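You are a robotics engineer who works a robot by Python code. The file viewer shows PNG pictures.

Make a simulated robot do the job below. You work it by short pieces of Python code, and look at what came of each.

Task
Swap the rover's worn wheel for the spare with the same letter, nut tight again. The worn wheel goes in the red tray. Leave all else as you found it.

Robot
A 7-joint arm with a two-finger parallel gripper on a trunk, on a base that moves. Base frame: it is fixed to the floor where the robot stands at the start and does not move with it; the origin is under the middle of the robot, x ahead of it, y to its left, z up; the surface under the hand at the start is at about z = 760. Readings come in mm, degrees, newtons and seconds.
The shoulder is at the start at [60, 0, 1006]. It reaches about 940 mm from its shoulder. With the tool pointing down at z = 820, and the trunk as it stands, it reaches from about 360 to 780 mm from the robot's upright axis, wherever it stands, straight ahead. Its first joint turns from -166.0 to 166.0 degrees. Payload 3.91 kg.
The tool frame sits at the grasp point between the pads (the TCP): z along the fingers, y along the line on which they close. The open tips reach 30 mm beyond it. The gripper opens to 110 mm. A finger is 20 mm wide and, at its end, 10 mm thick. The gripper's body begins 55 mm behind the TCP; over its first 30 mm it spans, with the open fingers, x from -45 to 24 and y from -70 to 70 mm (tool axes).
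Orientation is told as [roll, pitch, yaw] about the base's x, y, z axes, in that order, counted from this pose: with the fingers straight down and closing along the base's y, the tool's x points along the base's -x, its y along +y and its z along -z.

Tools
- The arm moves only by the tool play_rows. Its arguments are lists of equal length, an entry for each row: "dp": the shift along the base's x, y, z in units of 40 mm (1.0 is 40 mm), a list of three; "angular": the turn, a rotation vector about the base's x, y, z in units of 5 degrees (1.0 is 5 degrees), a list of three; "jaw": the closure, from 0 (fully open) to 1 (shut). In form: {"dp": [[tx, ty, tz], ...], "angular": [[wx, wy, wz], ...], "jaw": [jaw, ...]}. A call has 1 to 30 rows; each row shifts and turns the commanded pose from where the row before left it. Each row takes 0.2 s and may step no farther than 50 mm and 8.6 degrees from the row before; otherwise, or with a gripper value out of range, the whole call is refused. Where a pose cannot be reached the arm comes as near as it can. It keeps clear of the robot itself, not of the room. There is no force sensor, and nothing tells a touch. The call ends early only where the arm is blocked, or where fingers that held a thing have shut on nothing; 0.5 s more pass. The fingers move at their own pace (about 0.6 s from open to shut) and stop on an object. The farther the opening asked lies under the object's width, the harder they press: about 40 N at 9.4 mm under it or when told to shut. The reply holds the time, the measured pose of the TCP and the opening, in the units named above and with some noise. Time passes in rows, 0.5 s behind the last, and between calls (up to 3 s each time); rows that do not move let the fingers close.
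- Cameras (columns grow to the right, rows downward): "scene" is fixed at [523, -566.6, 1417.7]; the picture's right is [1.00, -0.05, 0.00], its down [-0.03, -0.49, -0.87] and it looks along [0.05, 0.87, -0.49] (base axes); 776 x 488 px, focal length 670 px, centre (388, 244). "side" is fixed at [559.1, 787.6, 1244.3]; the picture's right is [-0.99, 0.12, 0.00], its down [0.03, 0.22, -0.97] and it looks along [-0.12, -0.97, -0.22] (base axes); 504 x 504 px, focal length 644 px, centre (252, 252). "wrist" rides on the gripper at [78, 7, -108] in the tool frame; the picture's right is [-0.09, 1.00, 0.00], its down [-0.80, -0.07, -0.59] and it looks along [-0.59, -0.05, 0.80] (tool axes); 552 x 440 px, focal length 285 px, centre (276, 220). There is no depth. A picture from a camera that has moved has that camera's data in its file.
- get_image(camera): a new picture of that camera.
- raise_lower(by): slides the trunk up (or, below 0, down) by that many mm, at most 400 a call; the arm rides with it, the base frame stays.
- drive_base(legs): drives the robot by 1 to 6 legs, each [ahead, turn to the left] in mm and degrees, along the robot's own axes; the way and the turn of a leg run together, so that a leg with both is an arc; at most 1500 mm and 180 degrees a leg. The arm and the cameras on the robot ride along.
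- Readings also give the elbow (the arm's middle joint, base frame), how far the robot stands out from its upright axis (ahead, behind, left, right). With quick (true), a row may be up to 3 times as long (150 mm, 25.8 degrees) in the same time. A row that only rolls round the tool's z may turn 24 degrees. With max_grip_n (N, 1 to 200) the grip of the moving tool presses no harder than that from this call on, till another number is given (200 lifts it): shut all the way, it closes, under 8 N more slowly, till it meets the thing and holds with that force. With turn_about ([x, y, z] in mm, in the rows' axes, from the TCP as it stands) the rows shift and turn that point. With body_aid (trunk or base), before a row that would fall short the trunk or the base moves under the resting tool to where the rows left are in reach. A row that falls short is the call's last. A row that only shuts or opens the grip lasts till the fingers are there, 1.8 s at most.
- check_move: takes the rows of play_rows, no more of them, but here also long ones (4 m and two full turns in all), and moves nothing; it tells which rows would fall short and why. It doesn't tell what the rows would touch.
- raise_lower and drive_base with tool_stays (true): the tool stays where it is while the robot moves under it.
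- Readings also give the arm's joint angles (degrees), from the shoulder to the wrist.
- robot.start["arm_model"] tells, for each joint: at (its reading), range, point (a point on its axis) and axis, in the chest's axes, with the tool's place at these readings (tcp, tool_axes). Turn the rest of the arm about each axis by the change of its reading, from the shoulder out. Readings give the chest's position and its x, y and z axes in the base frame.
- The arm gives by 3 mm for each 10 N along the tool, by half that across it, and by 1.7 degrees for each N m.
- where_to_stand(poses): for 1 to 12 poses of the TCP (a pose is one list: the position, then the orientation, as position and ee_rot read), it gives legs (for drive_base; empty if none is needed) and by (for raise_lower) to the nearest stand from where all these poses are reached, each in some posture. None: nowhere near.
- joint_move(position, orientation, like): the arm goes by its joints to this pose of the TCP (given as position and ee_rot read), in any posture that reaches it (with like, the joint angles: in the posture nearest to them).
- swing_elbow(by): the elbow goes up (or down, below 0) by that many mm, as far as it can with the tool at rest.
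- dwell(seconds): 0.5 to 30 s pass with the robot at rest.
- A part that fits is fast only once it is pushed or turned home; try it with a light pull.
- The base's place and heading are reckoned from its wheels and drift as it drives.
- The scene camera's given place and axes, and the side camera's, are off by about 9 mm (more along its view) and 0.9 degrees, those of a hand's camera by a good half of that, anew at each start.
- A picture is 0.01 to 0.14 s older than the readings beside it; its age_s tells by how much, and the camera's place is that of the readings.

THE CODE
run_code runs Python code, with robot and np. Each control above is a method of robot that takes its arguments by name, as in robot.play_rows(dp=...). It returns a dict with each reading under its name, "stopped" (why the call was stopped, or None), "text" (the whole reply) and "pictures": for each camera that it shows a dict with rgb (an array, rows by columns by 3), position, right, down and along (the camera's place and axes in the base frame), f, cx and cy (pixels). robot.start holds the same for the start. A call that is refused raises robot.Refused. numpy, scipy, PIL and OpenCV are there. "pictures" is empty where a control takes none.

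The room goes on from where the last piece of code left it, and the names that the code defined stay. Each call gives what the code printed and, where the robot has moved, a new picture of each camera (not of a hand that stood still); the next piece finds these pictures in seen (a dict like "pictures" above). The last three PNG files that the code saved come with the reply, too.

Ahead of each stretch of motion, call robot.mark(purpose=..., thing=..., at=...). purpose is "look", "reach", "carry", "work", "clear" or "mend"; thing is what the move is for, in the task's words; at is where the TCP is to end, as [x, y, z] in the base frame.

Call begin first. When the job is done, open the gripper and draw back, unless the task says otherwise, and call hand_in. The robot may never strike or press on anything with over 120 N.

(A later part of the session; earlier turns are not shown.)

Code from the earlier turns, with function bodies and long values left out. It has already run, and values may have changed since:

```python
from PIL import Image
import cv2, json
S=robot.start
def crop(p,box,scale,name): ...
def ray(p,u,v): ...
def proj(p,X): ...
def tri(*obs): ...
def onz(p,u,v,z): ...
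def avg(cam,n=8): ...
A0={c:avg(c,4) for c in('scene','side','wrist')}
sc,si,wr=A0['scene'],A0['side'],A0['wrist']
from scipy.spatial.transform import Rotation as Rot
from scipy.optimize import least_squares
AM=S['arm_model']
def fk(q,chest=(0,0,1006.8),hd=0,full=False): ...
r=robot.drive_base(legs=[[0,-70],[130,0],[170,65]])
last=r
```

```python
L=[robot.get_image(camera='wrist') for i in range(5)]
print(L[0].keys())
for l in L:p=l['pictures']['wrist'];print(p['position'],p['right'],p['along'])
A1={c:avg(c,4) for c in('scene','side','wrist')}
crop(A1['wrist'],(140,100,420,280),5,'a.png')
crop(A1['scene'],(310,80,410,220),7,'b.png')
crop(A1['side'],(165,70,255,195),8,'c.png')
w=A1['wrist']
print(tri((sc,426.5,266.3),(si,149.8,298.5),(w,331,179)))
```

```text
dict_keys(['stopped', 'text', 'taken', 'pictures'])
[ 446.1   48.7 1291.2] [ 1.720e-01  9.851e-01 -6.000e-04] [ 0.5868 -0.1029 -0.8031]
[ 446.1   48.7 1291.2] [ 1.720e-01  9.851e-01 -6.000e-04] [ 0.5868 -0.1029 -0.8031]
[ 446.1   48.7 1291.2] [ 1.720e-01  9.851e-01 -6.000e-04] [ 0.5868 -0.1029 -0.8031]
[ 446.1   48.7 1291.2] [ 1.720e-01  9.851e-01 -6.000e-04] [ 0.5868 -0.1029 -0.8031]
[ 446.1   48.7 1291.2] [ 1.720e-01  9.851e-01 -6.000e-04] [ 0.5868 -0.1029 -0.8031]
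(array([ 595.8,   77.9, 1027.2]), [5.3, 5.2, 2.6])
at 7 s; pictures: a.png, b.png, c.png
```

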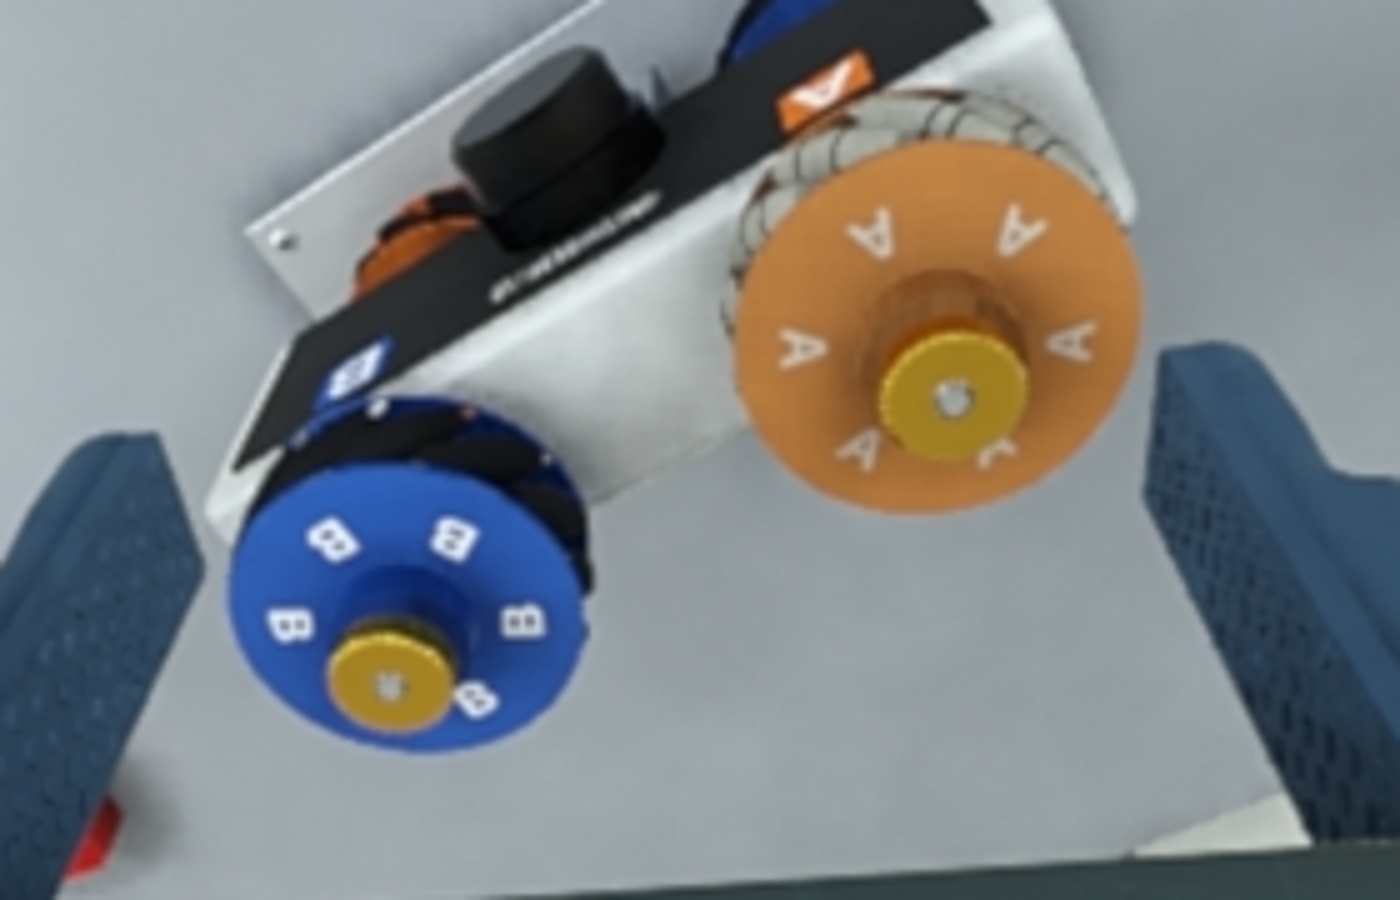

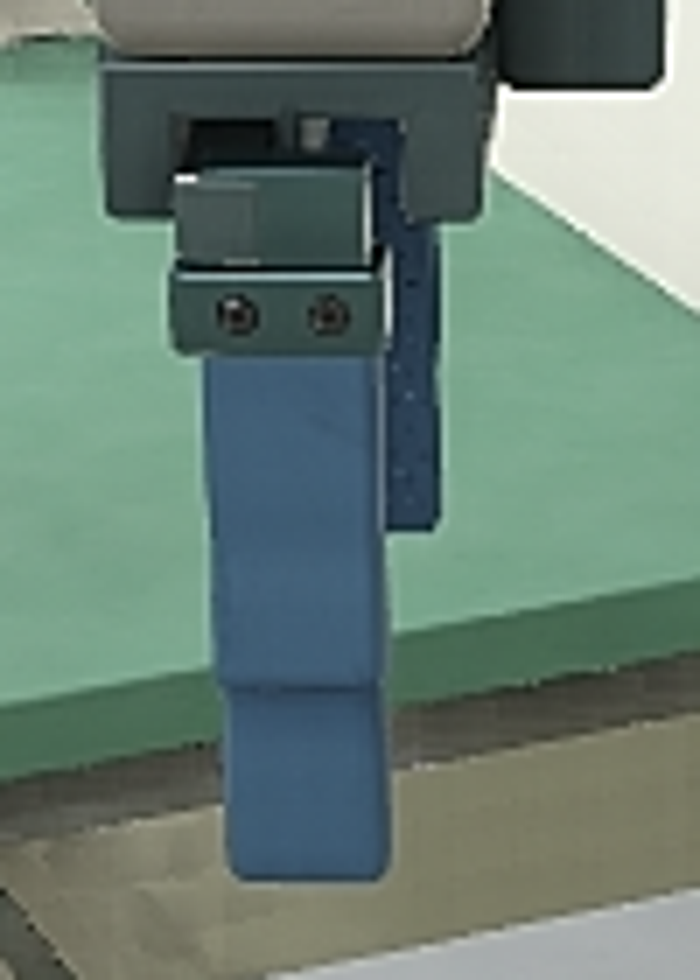

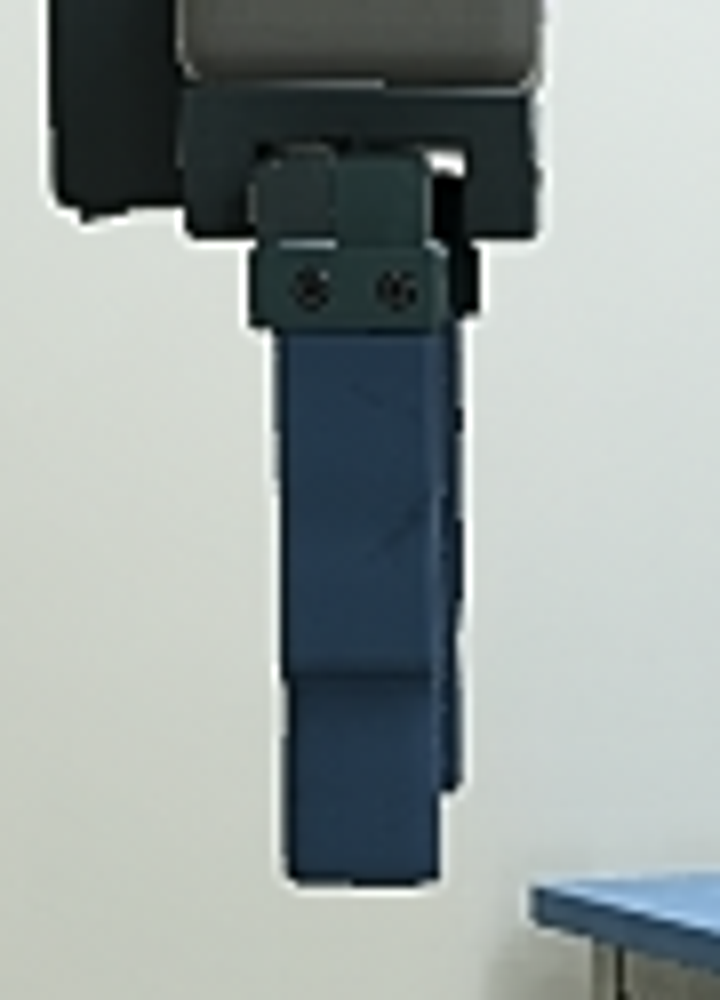

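```python
R0=np.diag([-1.,1,-1])
def Rtool(e):return Rot.from_euler('xyz',e,degrees=True).as_matrix()@R0
cmd=dict(p=np.array([524.0,35.2,1183.7]),R=Rot.from_euler('xyz',[0,0,-4.8],degrees=True),yaw=-4.8,jaw=0.0)
LOG=[]
def J(w):return float(np.clip(1-w/110,0,1))
def brief(r):print({k:r.get(k) for k in('stopped','time_s','position','ee_rot','grip_width','joint angles','chest position')},'cmd',cmd['p'].round(2),round(cmd['yaw'],1))
def play(P,Y,Jw,check=False,**kw):
    P=np.array(P,float);Y=np.array(Y,float)
    dp=np.diff(np.vstack([cmd['p'],P]),axis=0)/40;dy=np.diff(np.r_[cmd['yaw'],Y])/5
    a=dict(dp=dp.tolist(),angular=[[0,0,float(d)] for d in dy],jaw=[float(j) for j in Jw])
    if check:
        r=robot.check_move(**a);print(r['text']);return r
    r=robot.play_rows(**a,**kw)
    cmd['p']=P[-1].copy();cmd['yaw']=float(Y[-1]);cmd['jaw']=float(Jw[-1])
    LOG.append((cmd['p'].copy(),cmd['yaw'],{k:v for k,v in r.items() if k!='pictures'}))
    brief(r)
    if r['stopped']:print(r['text'])
    global last;last=r
    return r
def ease(n,ramp=2):
    v=np.array([min(1,(i+.5)/ramp,(n-i-.5)/ramp) for i in range(n)]);return np.cumsum(v)/v.sum()
def line(p,yaw=None,jaw=None,step=35,astep=8.4,n=None,p0=None,y0=None,j0=None):
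    p0=cmd['p'] if p0 is None else np.array(p0,float);y0=cmd['yaw'] if y0 is None else y0;j0=cmd['jaw'] if j0 is None else j0
    yaw=y0 if yaw is None else yaw;jaw=j0 if jaw is None else jaw;p=np.array(p,float)
    if n is None:
        n=1
        while True:
            m=np.diff(np.r_[0,ease(n)]).max()
            if m*np.linalg.norm(p-p0)<=step and m*abs(yaw-y0)<=astep:break
            n+=1
    s=ease(n)
    return p0+np.outer(s,p-p0),y0+s*(yaw-y0),j0+s*(jaw-j0)
V=[]
def snap(tag,n=4):
    v={c:avg(c,n) for c in('scene','side','wrist')};v.update(tag=tag,pos=np.array(last['position']),rot=np.array(last['ee_rot']),w=last['grip_width'],cmd=cmd['p'].copy(),yaw=cmd['yaw'],q=last['joint angles']);V.append(v);return v
v=snap('after drive')
Rt=Rtool(v['rot']);w=v['wrist']
print(Rt.T@(w['position']-v['pos']),Rt.T@w['right'],Rt.T@w['down'],Rt.T@w['along'])
robot.mark(purpose="reach",thing="nut of the worn wheel",at=[596,78,1046])
r=play(*line([578,67,1135],-68,J(80)))
v=snap('way in')
Rt=Rtool(v['rot']);w=v['wrist']
print(Rt.T@(w['position']-v['pos']),Rt.T@w['right'],Rt.T@w['down'],Rt.T@w['along'])
r=play(*line([596,78,1085],-120,J(52)))
v=snap('over nut')
Rt=Rtool(v['rot']);w=v['wrist']
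print(Rt.T@(w['position']-v['pos']),Rt.T@w['right'],Rt.T@w['down'],Rt.T@w['along'])
crop(V[1]['wrist'],(0,0,552,300),2.5,'a.png');crop(V[2]['wrist'],(0,0,552,300),2.5,'b.png')
```

```text
[  78.5678292     6.9341496  -108.13729136] [-8.89645456e-02  9.96037705e-01  7.55273495e-04] [-0.80099461 -0.07111081 -0.59440291] [-0.59194988 -0.05343696  0.80413437]
{'stopped': None, 'time_s': 9.5, 'position': [578.1, 67.9, 1135.9], 'ee_rot': [-0.2, 0.0, -68.1], 'grip_width': 80.8, 'joint angles': [-54.4, 9.9, -10.9, 91.8, 2.0, 78.6, 106.5], 'chest position': [172.5, -220.8, 1006.3]} cmd [ 578.   67. 1135.] -68.0
[  76.38536309    5.33016886 -106.61925532] [-8.78767943e-02  9.96115042e-01  9.22915241e-04] [-0.8014193  -0.07021068 -0.59405854] [-0.59171603 -0.05291624  0.80448961]
{'stopped': None, 'time_s': 11.7, 'position': [596.0, 77.9, 1085.7], 'ee_rot': [0.0, -0.3, -120.1], 'grip_width': 53.3, 'joint angles': [-57.8, 14.7, -16.0, 94.1, 4.1, 72.0, 156.3], 'chest position': [172.6, -220.9, 1006.3]} cmd [ 596.   78. 1085.] -120.0
[  77.90830885    5.36816244 -108.30940977] [-8.86216387e-02  9.96058743e-01 -9.35993136e-04] [-0.80068203 -0.07179845 -0.59471581] [-0.59251608 -0.05194456  0.80391341]
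at 12 s; pictures: scene, wrist, side, a.png, b.png
```

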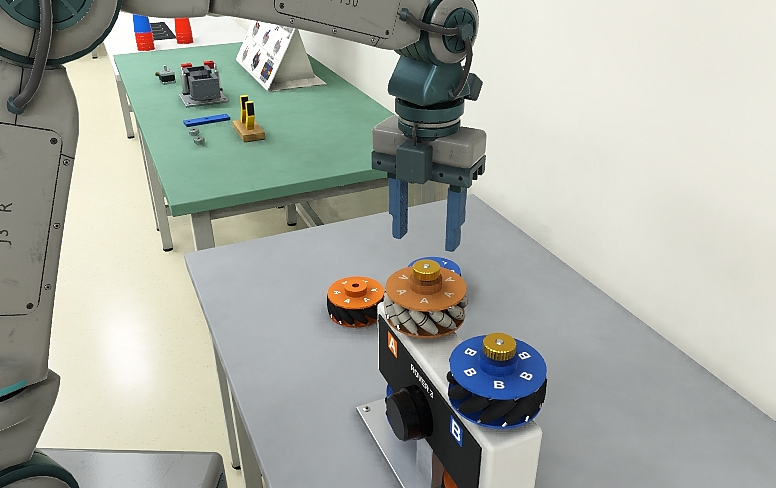

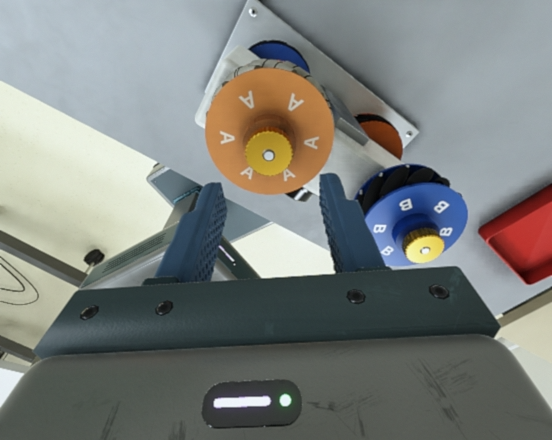

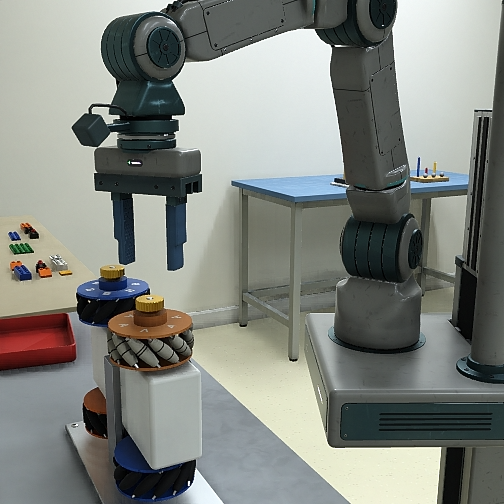

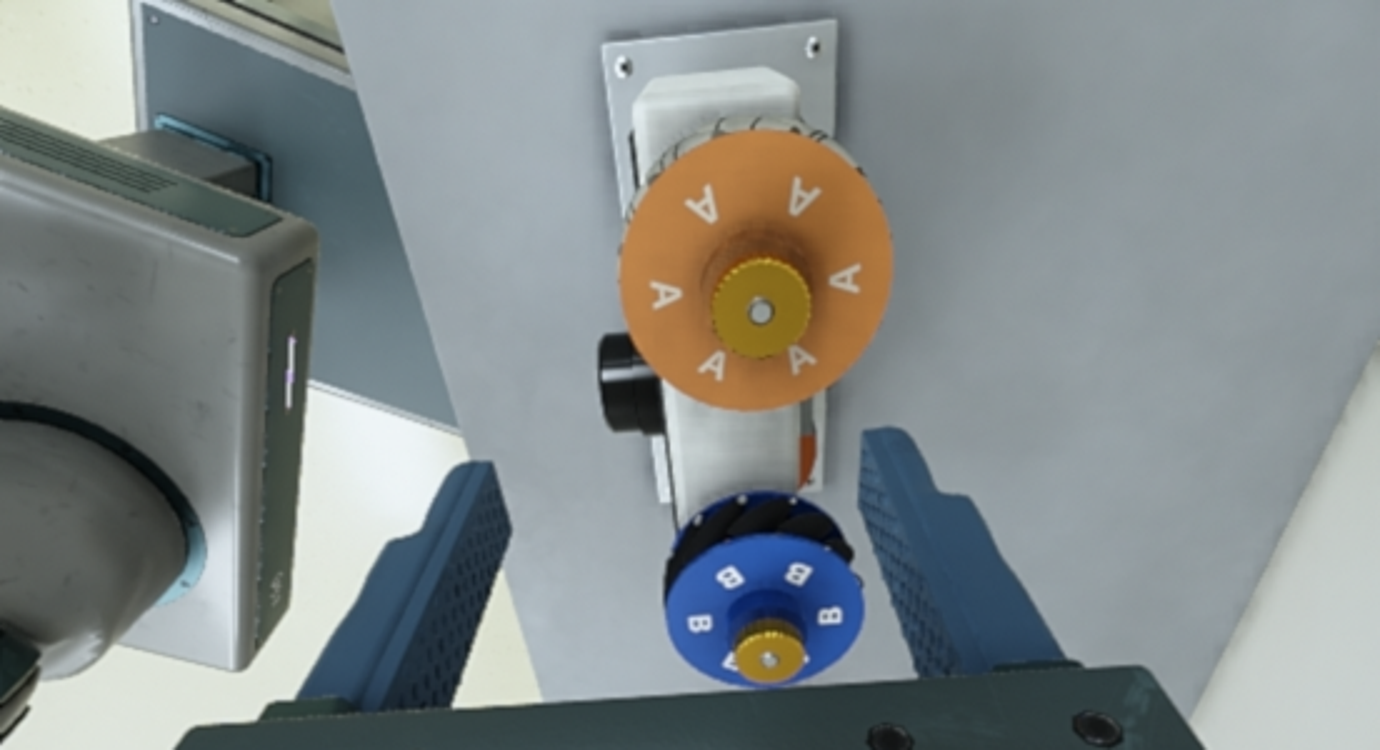

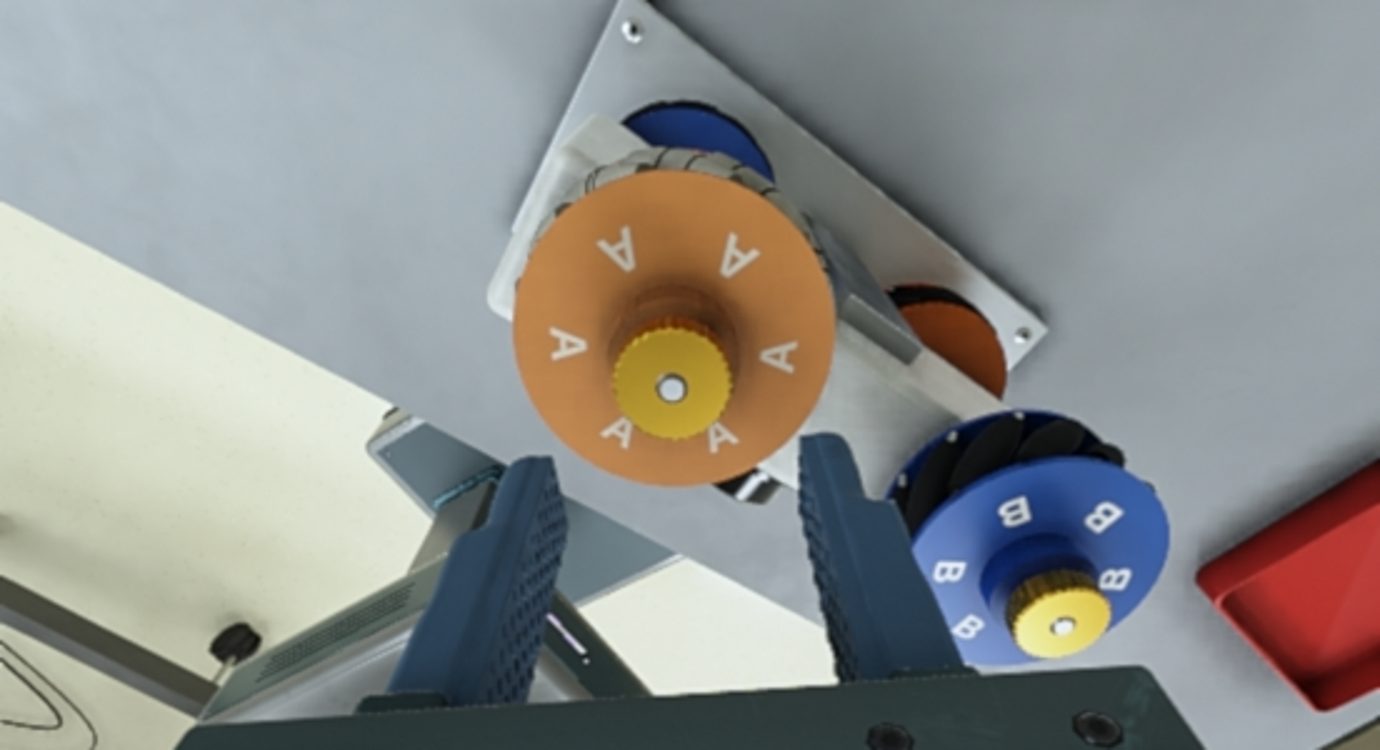

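```python
from scipy.ndimage import map_coordinates, gaussian_filter1d
for v in V:
    Rt=Rtool([0,0,v['yaw']]);w=v['wrist']
    print((Rt.T@(w['position']-v['cmd'])).round(2),(Rt.T@w['right']).round(4),(Rt.T@w['down']).round(4),(Rt.T@w['along']).round(4), fk(v['q'],(172.6,-220.9,1006.3),-4.835)[0].round(1))
def circ(c,r,a):return np.array(c,float)+r*np.stack([np.cos(a),np.sin(a),0*a],-1)
def samp(img,uv):return np.stack([map_coordinates(img[...,k].astype(float),[uv[...,1]-.5,uv[...,0]-.5],order=1,mode='nearest') for k in range(3)],-1)
def edges(img,uv,nrm,half=3,thr=6):
    t=np.arange(-half,half+.01,.1);out=[];keep=[]
    for i,(a,n) in enumerate(zip(uv,nrm)):
        if not(2<a[0]<img.shape[1]-2 and 2<a[1]<img.shape[0]-2):continue
        s=samp(img,a+t[:,None]*n);g=np.linalg.norm(gaussian_filter1d(s,5,axis=0,order=1,mode='nearest'),axis=1)*10
        k=g.argmax()
        if g[k]>thr and 3<k<len(t)-4:out.append(a+t[k]*n);keep.append(i)
    return np.array(out),keep
def backz(p,uv,z):
    uv=np.atleast_2d(uv);d=np.array(p['along'])+np.outer((uv[:,0]-p['cx'])/p['f'],p['right'])+np.outer((uv[:,1]-p['cy'])/p['f'],p['down'])
    o=np.array(p['position']);return o+d*((z-o[2])/d[:,2])[:,None]
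def fitc(p,uv0,z,r,arc=None,halves=(5,3,2),thr=6):
    c=backz(p,uv0,z)[0]
    for h in halves:
        a=np.radians(np.arange(0,360,4.))
        if arc is not None:
            d=c-np.array(p['position']);a=np.arctan2(d[1],d[0])+np.radians(np.arange(arc[0],arc[1]+1,4.))
        uv=proj(p,circ(c,r,a));tg=proj(p,circ(c,r,a+.01))-uv;n=np.stack([tg[:,1],-tg[:,0]],1);n/=np.linalg.norm(n,axis=1)[:,None]
        e,_=edges(p['rgb'],uv,n,h,thr);X=backz(p,e,z)
        s=least_squares(lambda x:np.linalg.norm(X[:,:2]-x[:2],axis=1)-x[2],[c[0],c[1],r],loss='cauchy',f_scale=.4)
        c=np.r_[s.x[:2],z];r=s.x[2]
    mm=np.linalg.norm(c-np.array(p['position']))/p['f']
    ok=abs(s.fun)<.7*mm
    return c,r,e[ok],(int(ok.sum()),round(float(s.fun[ok].std()),2))
def show(p,box,scale,pts=(),name=None):
    im=np.array(Image.fromarray(p['rgb']).crop(box).resize((int((box[2]-box[0])*scale),int((box[3]-box[1])*scale)),Image.BICUBIC))
    for k,P in enumerate(pts):
        for u in np.atleast_2d(P):cv2.circle(im,(int((u[0]-box[0])*scale),int((u[1]-box[1])*scale)),1,[(0,255,0),(255,0,255),(0,255,255),(255,0,0)][k%4],-1)
    if name:Image.fromarray(im).save(name)
    return im
INIT={0:dict(nutA=(331,179),rimA=(327.5,167),nutB=(218,236.5),rimB=(221,223),spA=(505,21),spB=(517,111)),
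      1:dict(nutA=(304.5,123.5),rimA=(302.5,112),nutB=(308,263),rimB=(306,246)),
      2:dict(nutA=(269,154.5),rimA=(269.5,137),nutB=(425,249),rimB=(413,228))}
ZR=dict(nutA=(1027,15.5),rimA=(997,47),nutB=(1027,15.5),rimB=(997,47),spA=(801,47),spB=(801,47))
E={};ims=[]
for i in INIT:
    for k,uv in INIT[i].items():
        c,r,e,q=fitc(V[i]['wrist'],uv,*ZR[k]);E[i,k]=e;print(i,k,c.round(1),round(r,2),q)
    show(V[i]['wrist'],(170,0,552,290),3.5,[E[i,k] for k in INIT[i]],'abc'[i]+'.png')
```

```text
[  78.76    6.93 -107.5 ] [-8.90e-02  9.96e-01  6.00e-04] [-0.8    -0.0711 -0.5958] [-0.5934 -0.0534  0.8031] [ 523.2   33.5 1184.3]
[  77.17    6.27 -107.5 ] [-0.0896  0.996   0.0044] [-0.8013 -0.0695 -0.5943] [-0.5916 -0.0568  0.8043] [ 577.1   65.7 1136.5]
[  78.38    5.56 -108.6 ] [-0.0904  0.9959 -0.0014] [-0.7974 -0.0732 -0.5989] [-0.5966 -0.053   0.8008] [ 596.    77.2 1086.2]
0 nutA [ 597.1   80.1 1027. ] 15.2 (82, 0.22)
0 rimA [599.4  80.5 997. ] 46.19 (84, 0.33)
0 nutB [ 652.3  -58.3 1027. ] 15.58 (87, 0.19)
0 rimB [654.9 -59.6 997. ] 46.64 (84, 0.44)
0 spA [517.9 361.2 801. ] 47.53 (60, 0.34)
0 spB [653.7 420.6 801. ] 47.4 (90, 0.42)
1 nutA [ 594.6   80.2 1027. ] 15.04 (69, 0.2)
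1 rimA [595.3  78.9 997. ] 45.65 (85, 0.25)
1 nutB [ 648.9  -56.4 1027. ] 15.1 (82, 0.26)
1 rimB [650.5 -59.6 997. ] 46.21 (71, 0.43)
2 nutA [ 594.1   85.4 1027. ] 14.57 (81, 0.17)
2 rimA [592.9  83.6 997. ] 45.59 (83, 0.2)
2 nutB [ 647.7  -51.2 1027. ] 14.61 (88, 0.26)
2 rimB [647.7 -55.7 997. ] 45.86 (45, 0.19)
at 12 s; pictures: a.png, b.png, c.png
```

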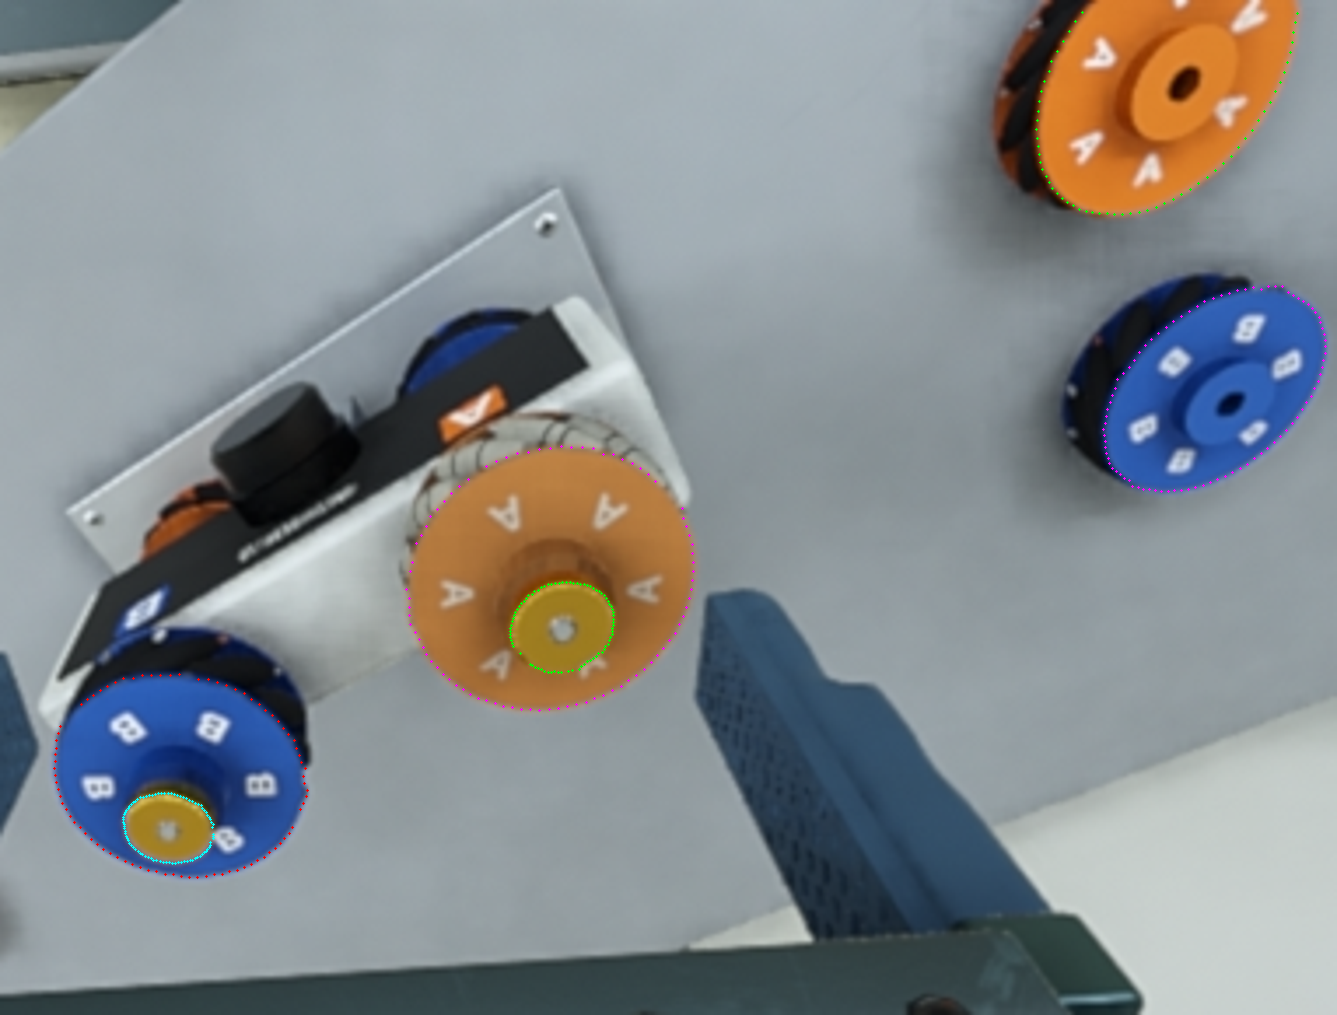

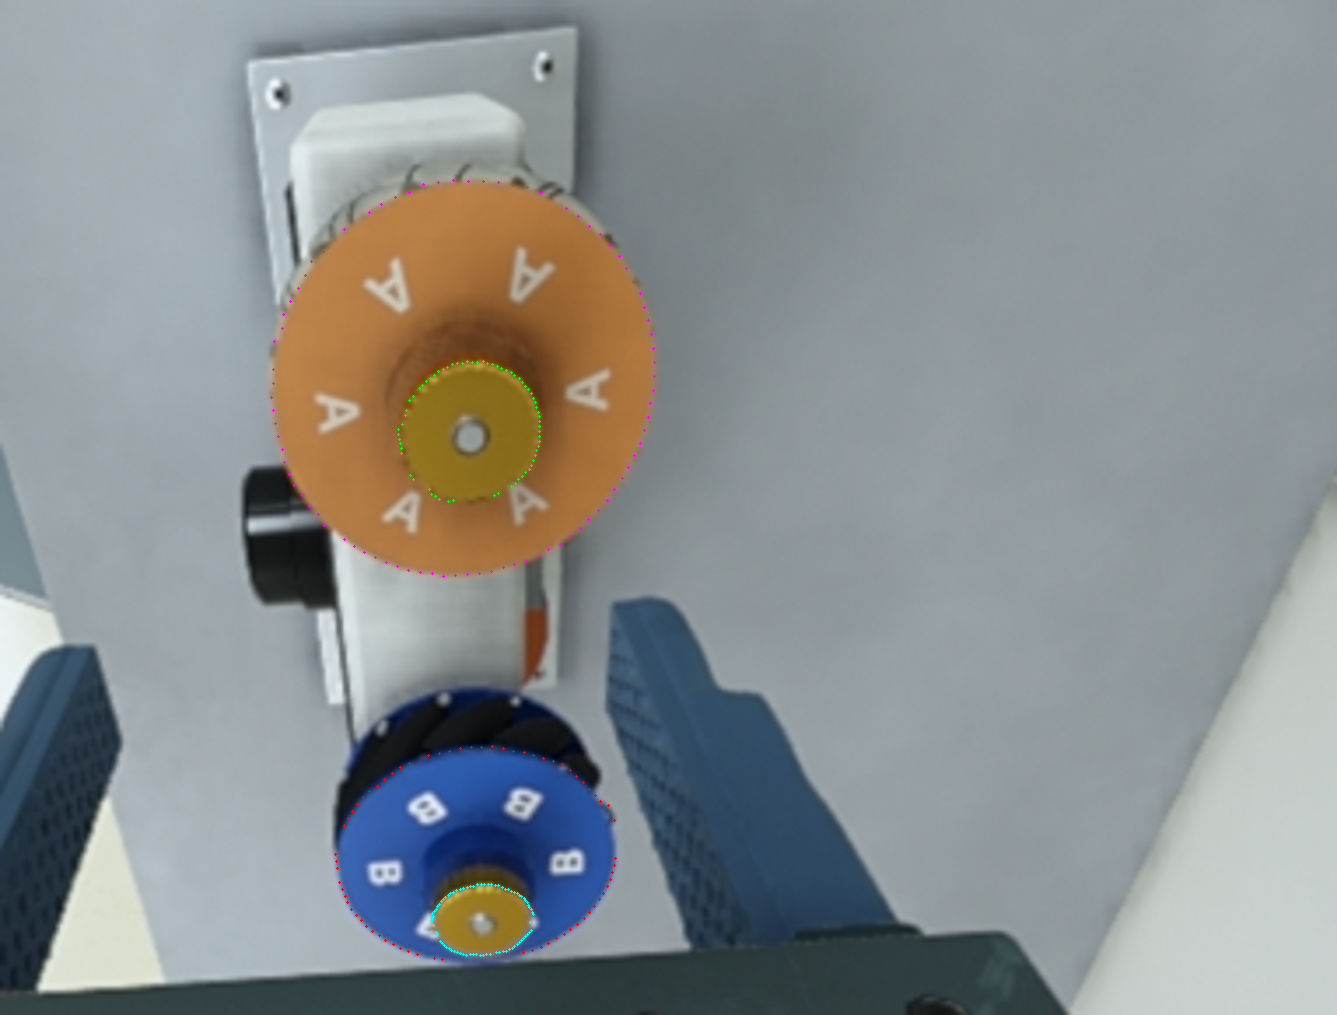

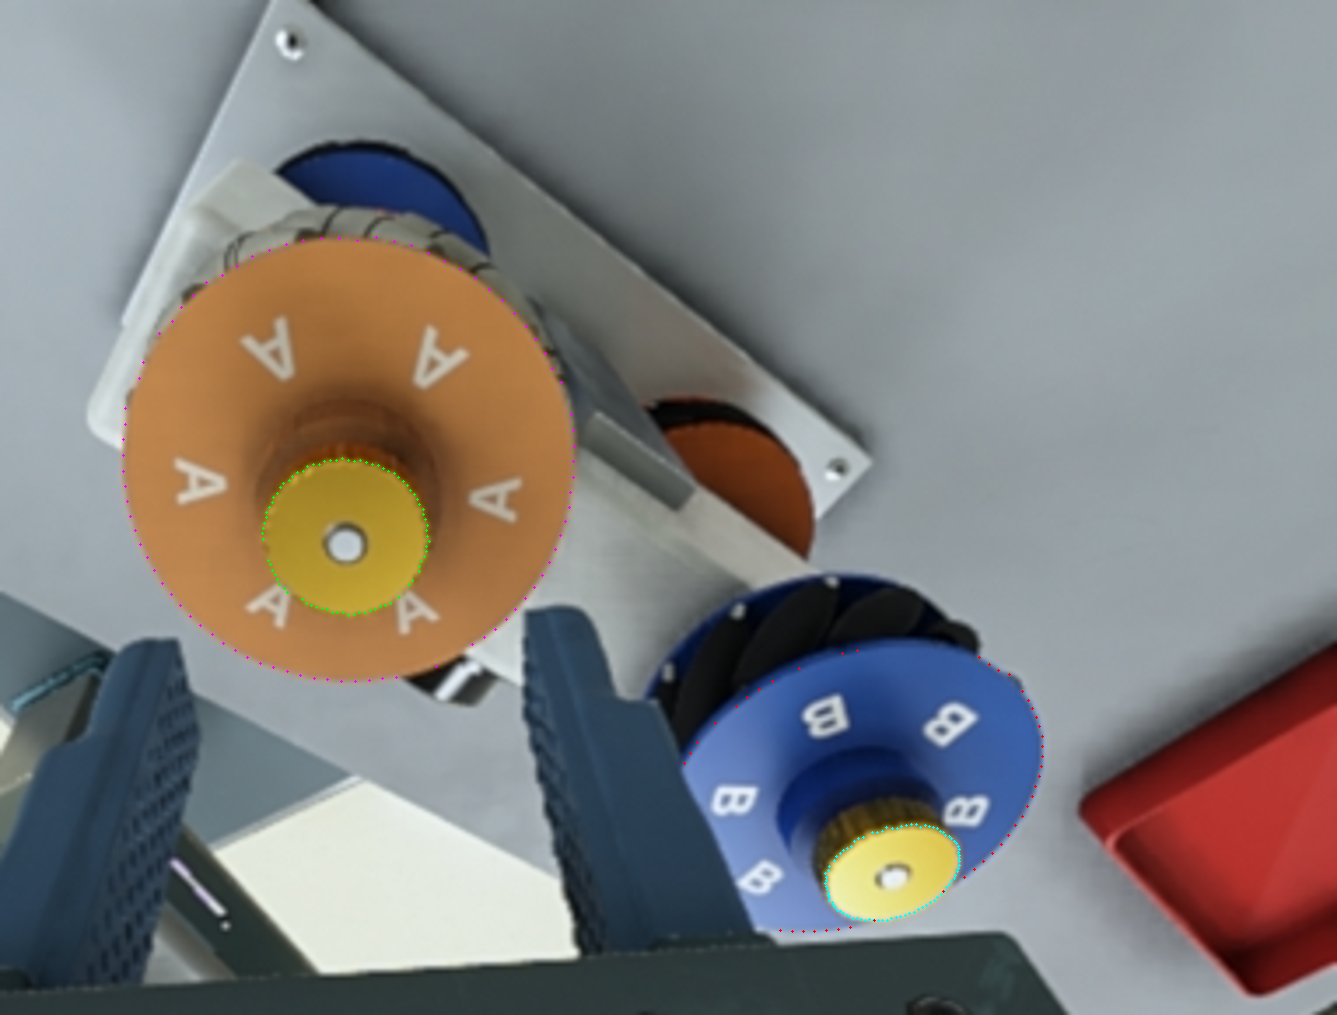

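```python
def grid(p,c,h=14,scale=14,pts=()):
    box=(int(c[0])-h,int(c[1])-h,int(c[0])+h,int(c[1])+h)
    im=show(p,box,scale,pts);im=np.clip(255*(im/255.)**.7,0,255).astype(np.uint8)
    for x in range(box[0],box[2]):
        if x%5==0:cv2.line(im,((x-box[0])*scale,0),((x-box[0])*scale,8),(255,0,0),1);cv2.putText(im,str(x),((x-box[0])*scale-12,20),0,.4,(255,0,0))
    for y in range(box[1],box[3]):
        if y%5==0:cv2.line(im,(0,(y-box[1])*scale),(8,(y-box[1])*scale),(255,0,0),1);cv2.putText(im,str(y),(10,(y-box[1])*scale+4),0,.4,(255,0,0))
    for x in range(box[0],box[2]):
        for y in range(box[1],box[3]):
            if x%5==0 and y%5==0:cv2.drawMarker(im,((x-box[0])*scale,(y-box[1])*scale),(255,0,0),cv2.MARKER_CROSS,4)
    return im
def mosaic(rows,name):Image.fromarray(np.vstack([np.hstack(r) for r in rows])).save(name)
mosaic([[grid(V[i]['wrist'],c,20,12) for i,c in enumerate(cs)] for cs in([(175,200),(198,200),(220,200)],[(372,185),(347,185),(322,185)])],'a.png')
def tips(v):
    Rt=Rtool([0,0,v['yaw']]);return [v['cmd']+Rt@[0,s*(v['w']/2+5),30] for s in(-1,1)]
for cam,n in(('scene','b.png'),('side','c.png')):
    mosaic([[grid(V[i][cam],proj(V[i][cam],tips(V[i])[k]),20,12) for i in range(3)] for k in range(2)],n)
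```

```text
at 12 s; pictures: a.png, b.png, c.png
```

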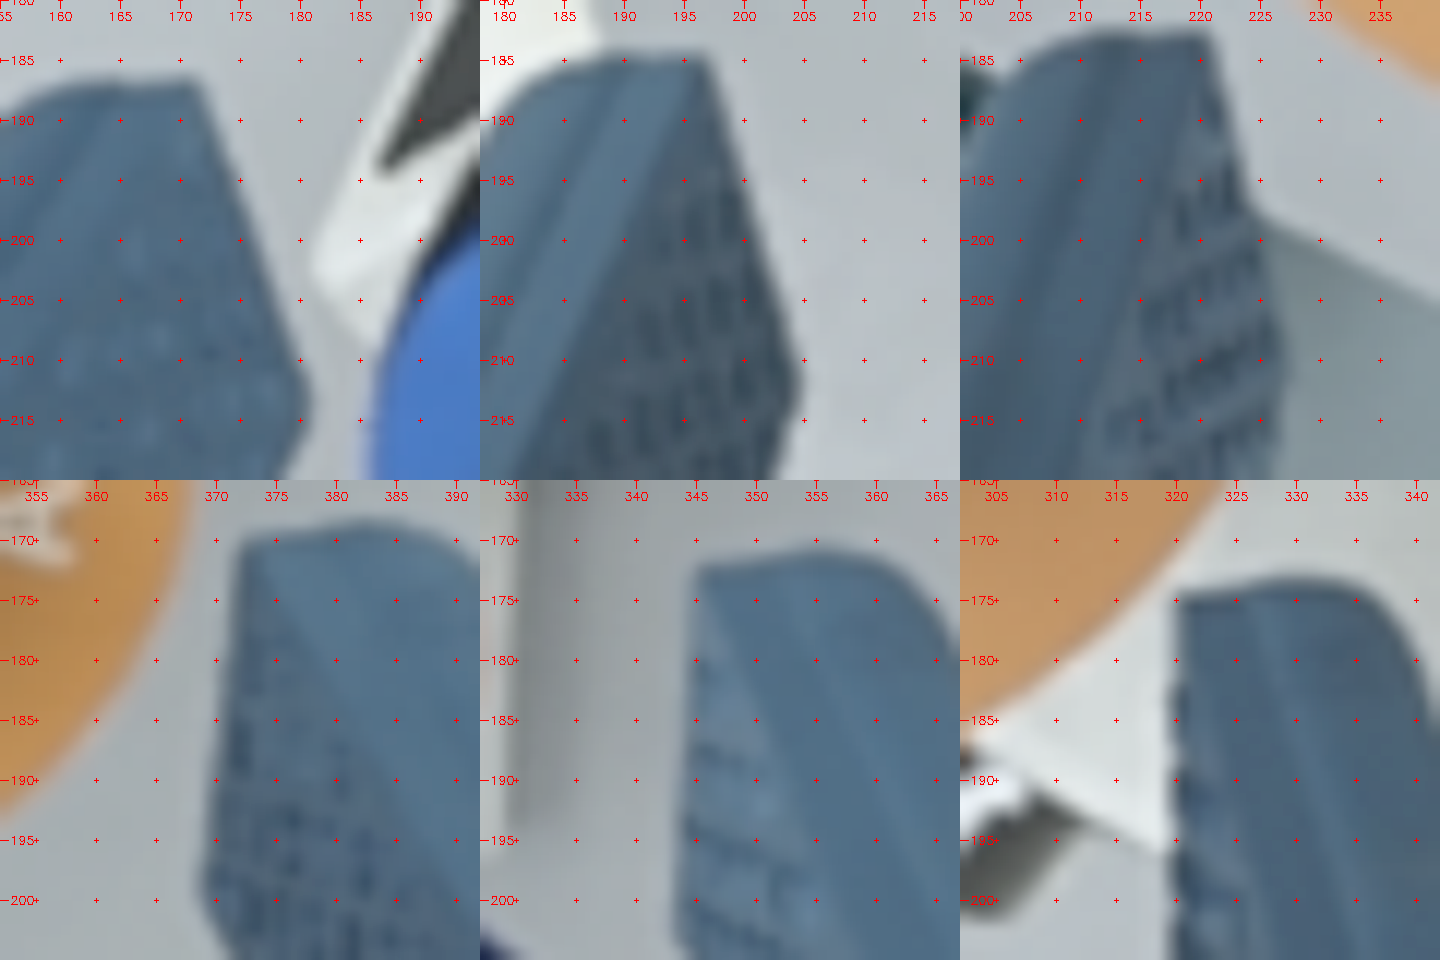

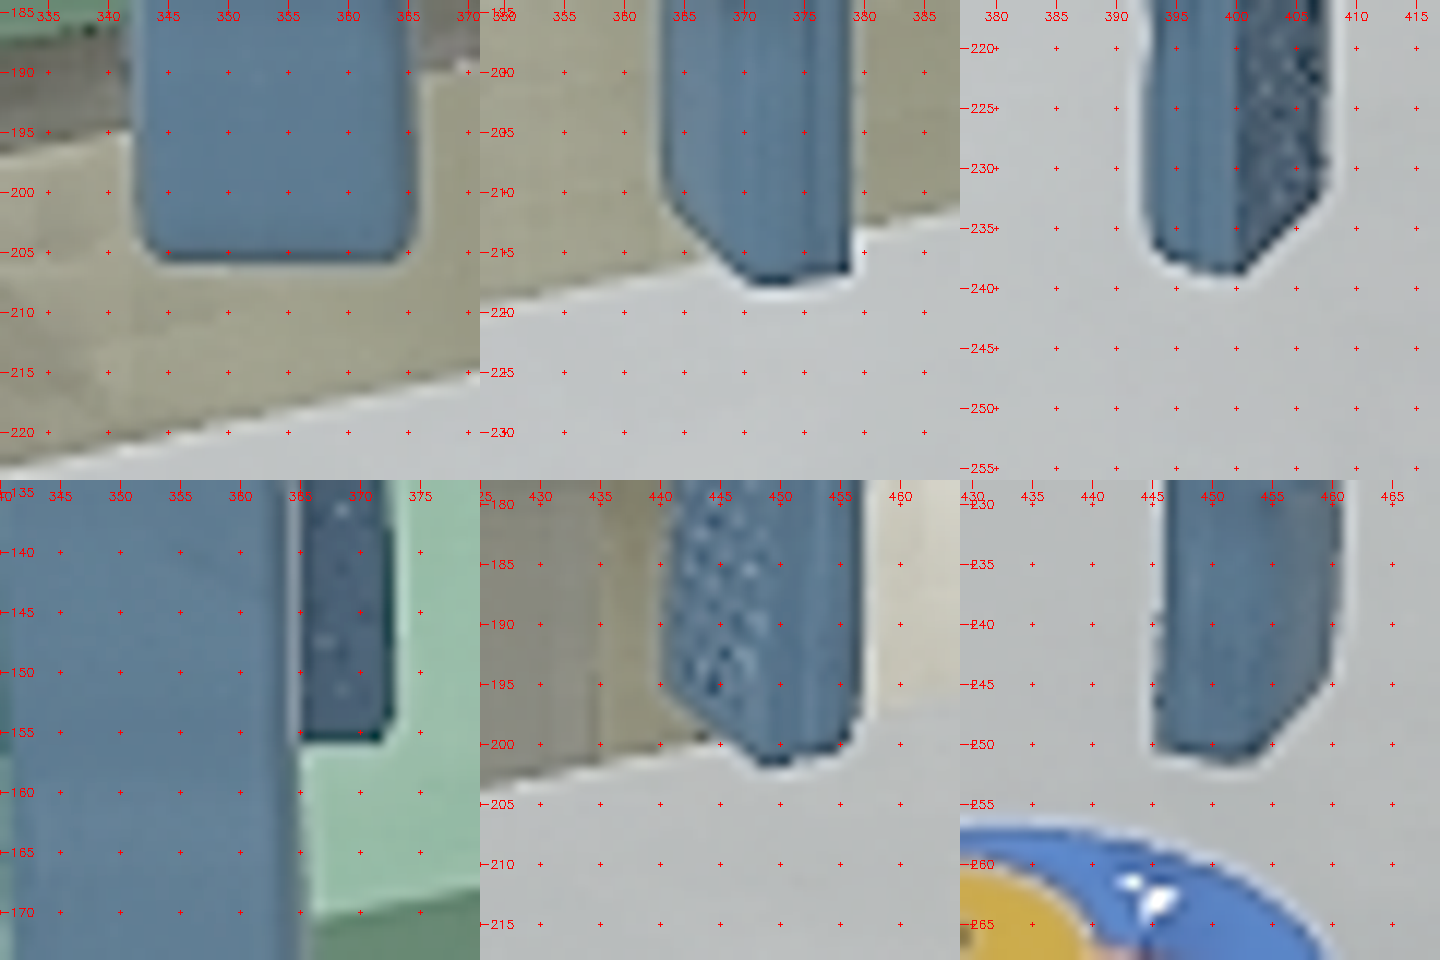

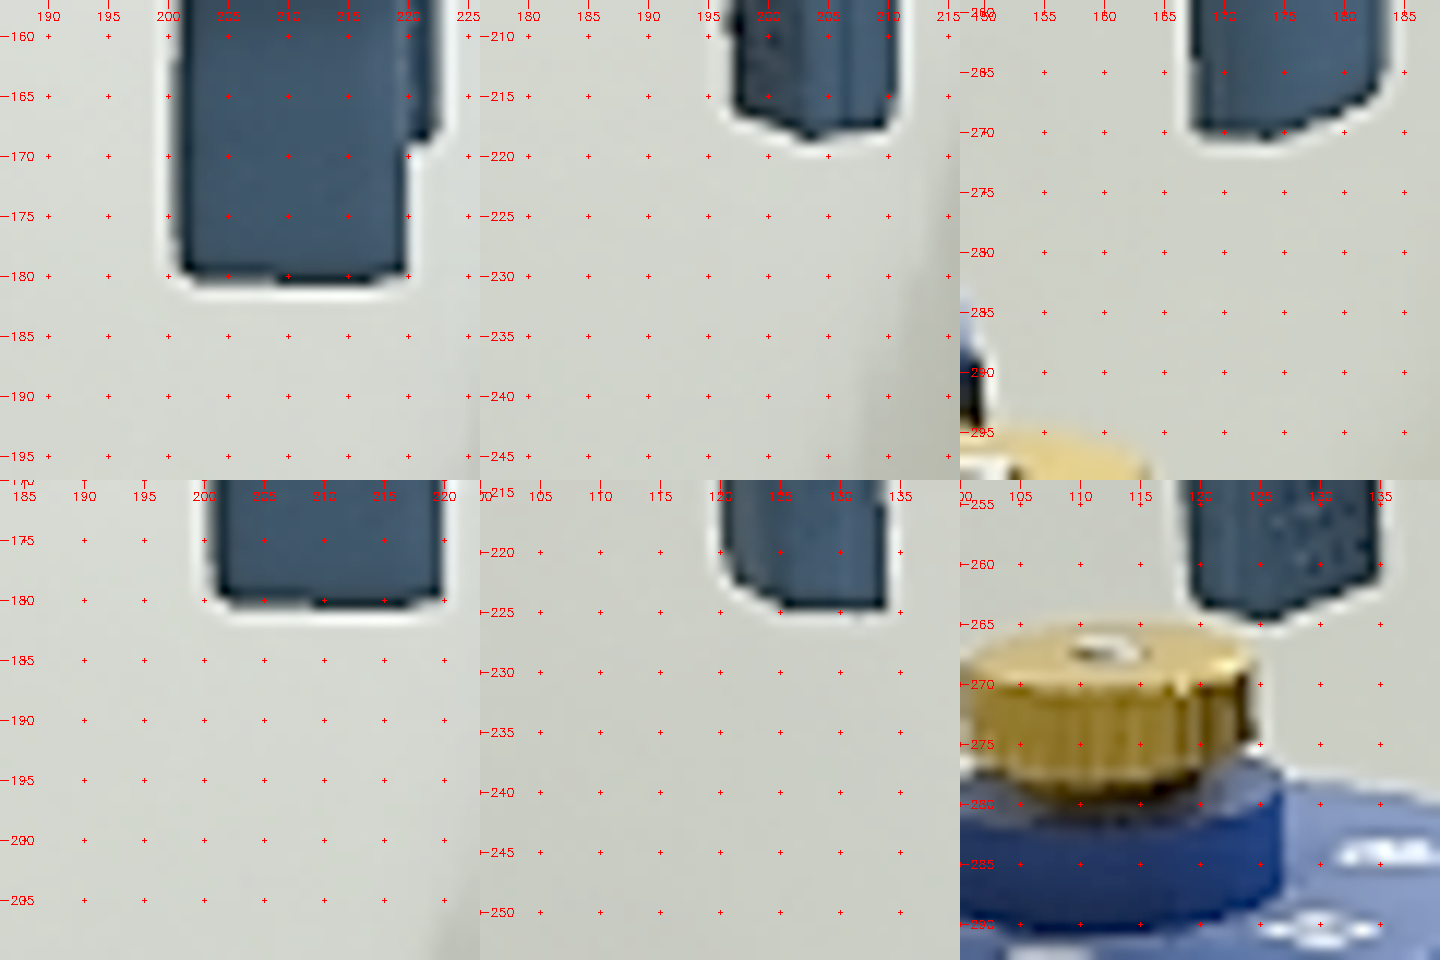

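```python
def orth(M):
    u,s,vt=np.linalg.svd(M);return u@vt
WC0=np.array([78,6.6,-107.7]);WR0=orth(np.array([[-.0884,.9961,0.0002],[-.801,-.071,-.5944],[-.592,-.0528,.8042]]).T)
FT=[] # view,cam,sx,sy,outer,u,v
for i,row in enumerate([[(171.5,186.2),(181.3,214),(371.7,169.9),(368.3,199.3)],[(196.7,184.1),(204.9,212),(345,172.1),(343,201.5)],[(220.9,182.2),(227.5,210.2),(319.8,174.3),(319.3,203.3)]]):
    for (sx,sy),uv in zip([(1,-1),(-1,-1),(1,1),(-1,1)],row):FT.append((i,'wrist',sx,sy,0,*uv))
FT+=[(0,'scene',0,-1,8,354,206.1),(0,'scene',-1,1,0,372.3,156),(1,'scene',-1,-1,0,379,216.9),(1,'scene',-1,1,0,448.7,202.2),(1,'scene',1,1,0,440.3,196),
(2,'scene',-1,-1,0,400.3,239.1),(2,'scene',1,-1,0,407.4,232.4),(2,'scene',-1,1,0,445,250.7),
(0,'side',0,1,8,210.4,180.7),(0,'side',1,-1,0,221.8,169),(1,'side',1,-1,0,203,218.8),(1,'side',-1,-1,0,197.1,216.7),(1,'side',1,1,0,133.9,225.1),(2,'side',1,-1,0,167.2,270.3),(2,'side',1,1,0,126.2,264.9),(2,'side',-1,1,0,135,261.7)]
CE=[(i,'wrist',k,e) for (i,k),e in E.items()]
ii={'scene':dict(nutA=(426.4,266.3),rimA=(426.3,287.5),nutB=(499.5,342.4),rimB=(497.5,365.5),spA=(356,292)),'side':dict(nutA=(149.8,298.8),rimA=(150.3,322.5),nutB=(112.4,267.5),rimB=(113.3,288))}
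for cam,n in(('scene','a.png'),('side','b.png')):
    es=[]
    for k,uv in ii[cam].items():
        z,r=ZR[k];c,r,e,q=fitc(V[0][cam],uv,z+(-4 if cam=='scene' else 4),r,halves=(2.5,1.5,1.2));print(cam,k,c.round(1),round(r,1),q);es.append(e);CE.append((0,cam,k,e))
    show(V[0][cam],(320,250,560,410) if cam=='scene' else (70,255,210,345),5 if cam=='scene' else 9,es,n)
for k,uv in dict(spA=(326.5,176.5),spB=(352,230)).items():
    c,r,e,q=fitc(A0['wrist'],uv,*ZR[k],halves=(3,2));print(k,c,r,q);CE.append((-1,'wrist',k,e))
PT=[(0,'wrist','s1',170+546/3.5,224/3.5),(0,'wrist','s3',170+94/3.5,517/3.5),(1,'wrist','s1',170+280/3.5,93/3.5),(1,'wrist','s2',170+545/3.5,66/3.5),(2,'wrist','s2',170+291/3.5,41/3.5),(2,'wrist','s4',170+838/3.5,469/3.5),
(0,'scene','s1',310+226/4,238+683/4),(0,'side','s4',299/4,244+724/4),(-1,'wrist','s1',614/3,100+253/3),(-1,'wrist','s2',696/3,100+363/3),(-1,'wrist','s3',322/3,100+390/3)]
```

```text
scene nutA [ 600.6   79.1 1023. ] 15.7 (85, 0.32)
scene rimA [601.2  82.4 993. ] 47.9 (64, 0.45)
scene nutB [ 655.9  -63.2 1023. ] 15.6 (88, 0.21)
scene rimB [657.2 -60.3 993. ] 48.1 (68, 0.42)
scene spA [519.1 372.6 797. ] 48.7 (77, 0.61)
side nutA [ 590.3   85.8 1031. ] 15.6 (65, 0.39)
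side rimA [ 591.4   76.3 1001. ] 48.0 (71, 0.4)
side nutB [ 645.6  -63.7 1031. ] 14.8 (57, 0.38)
side rimB [ 646.3  -73.5 1001. ] 48.0 (65, 0.47)
spA [517.74358143 363.67105506 801.        ] 47.715651009449154 (90, 0.43)
spB [653.58084175 422.16359458 801.        ] 47.359013188422864 (88, 0.55)
at 12 s; pictures: a.png, b.png
```

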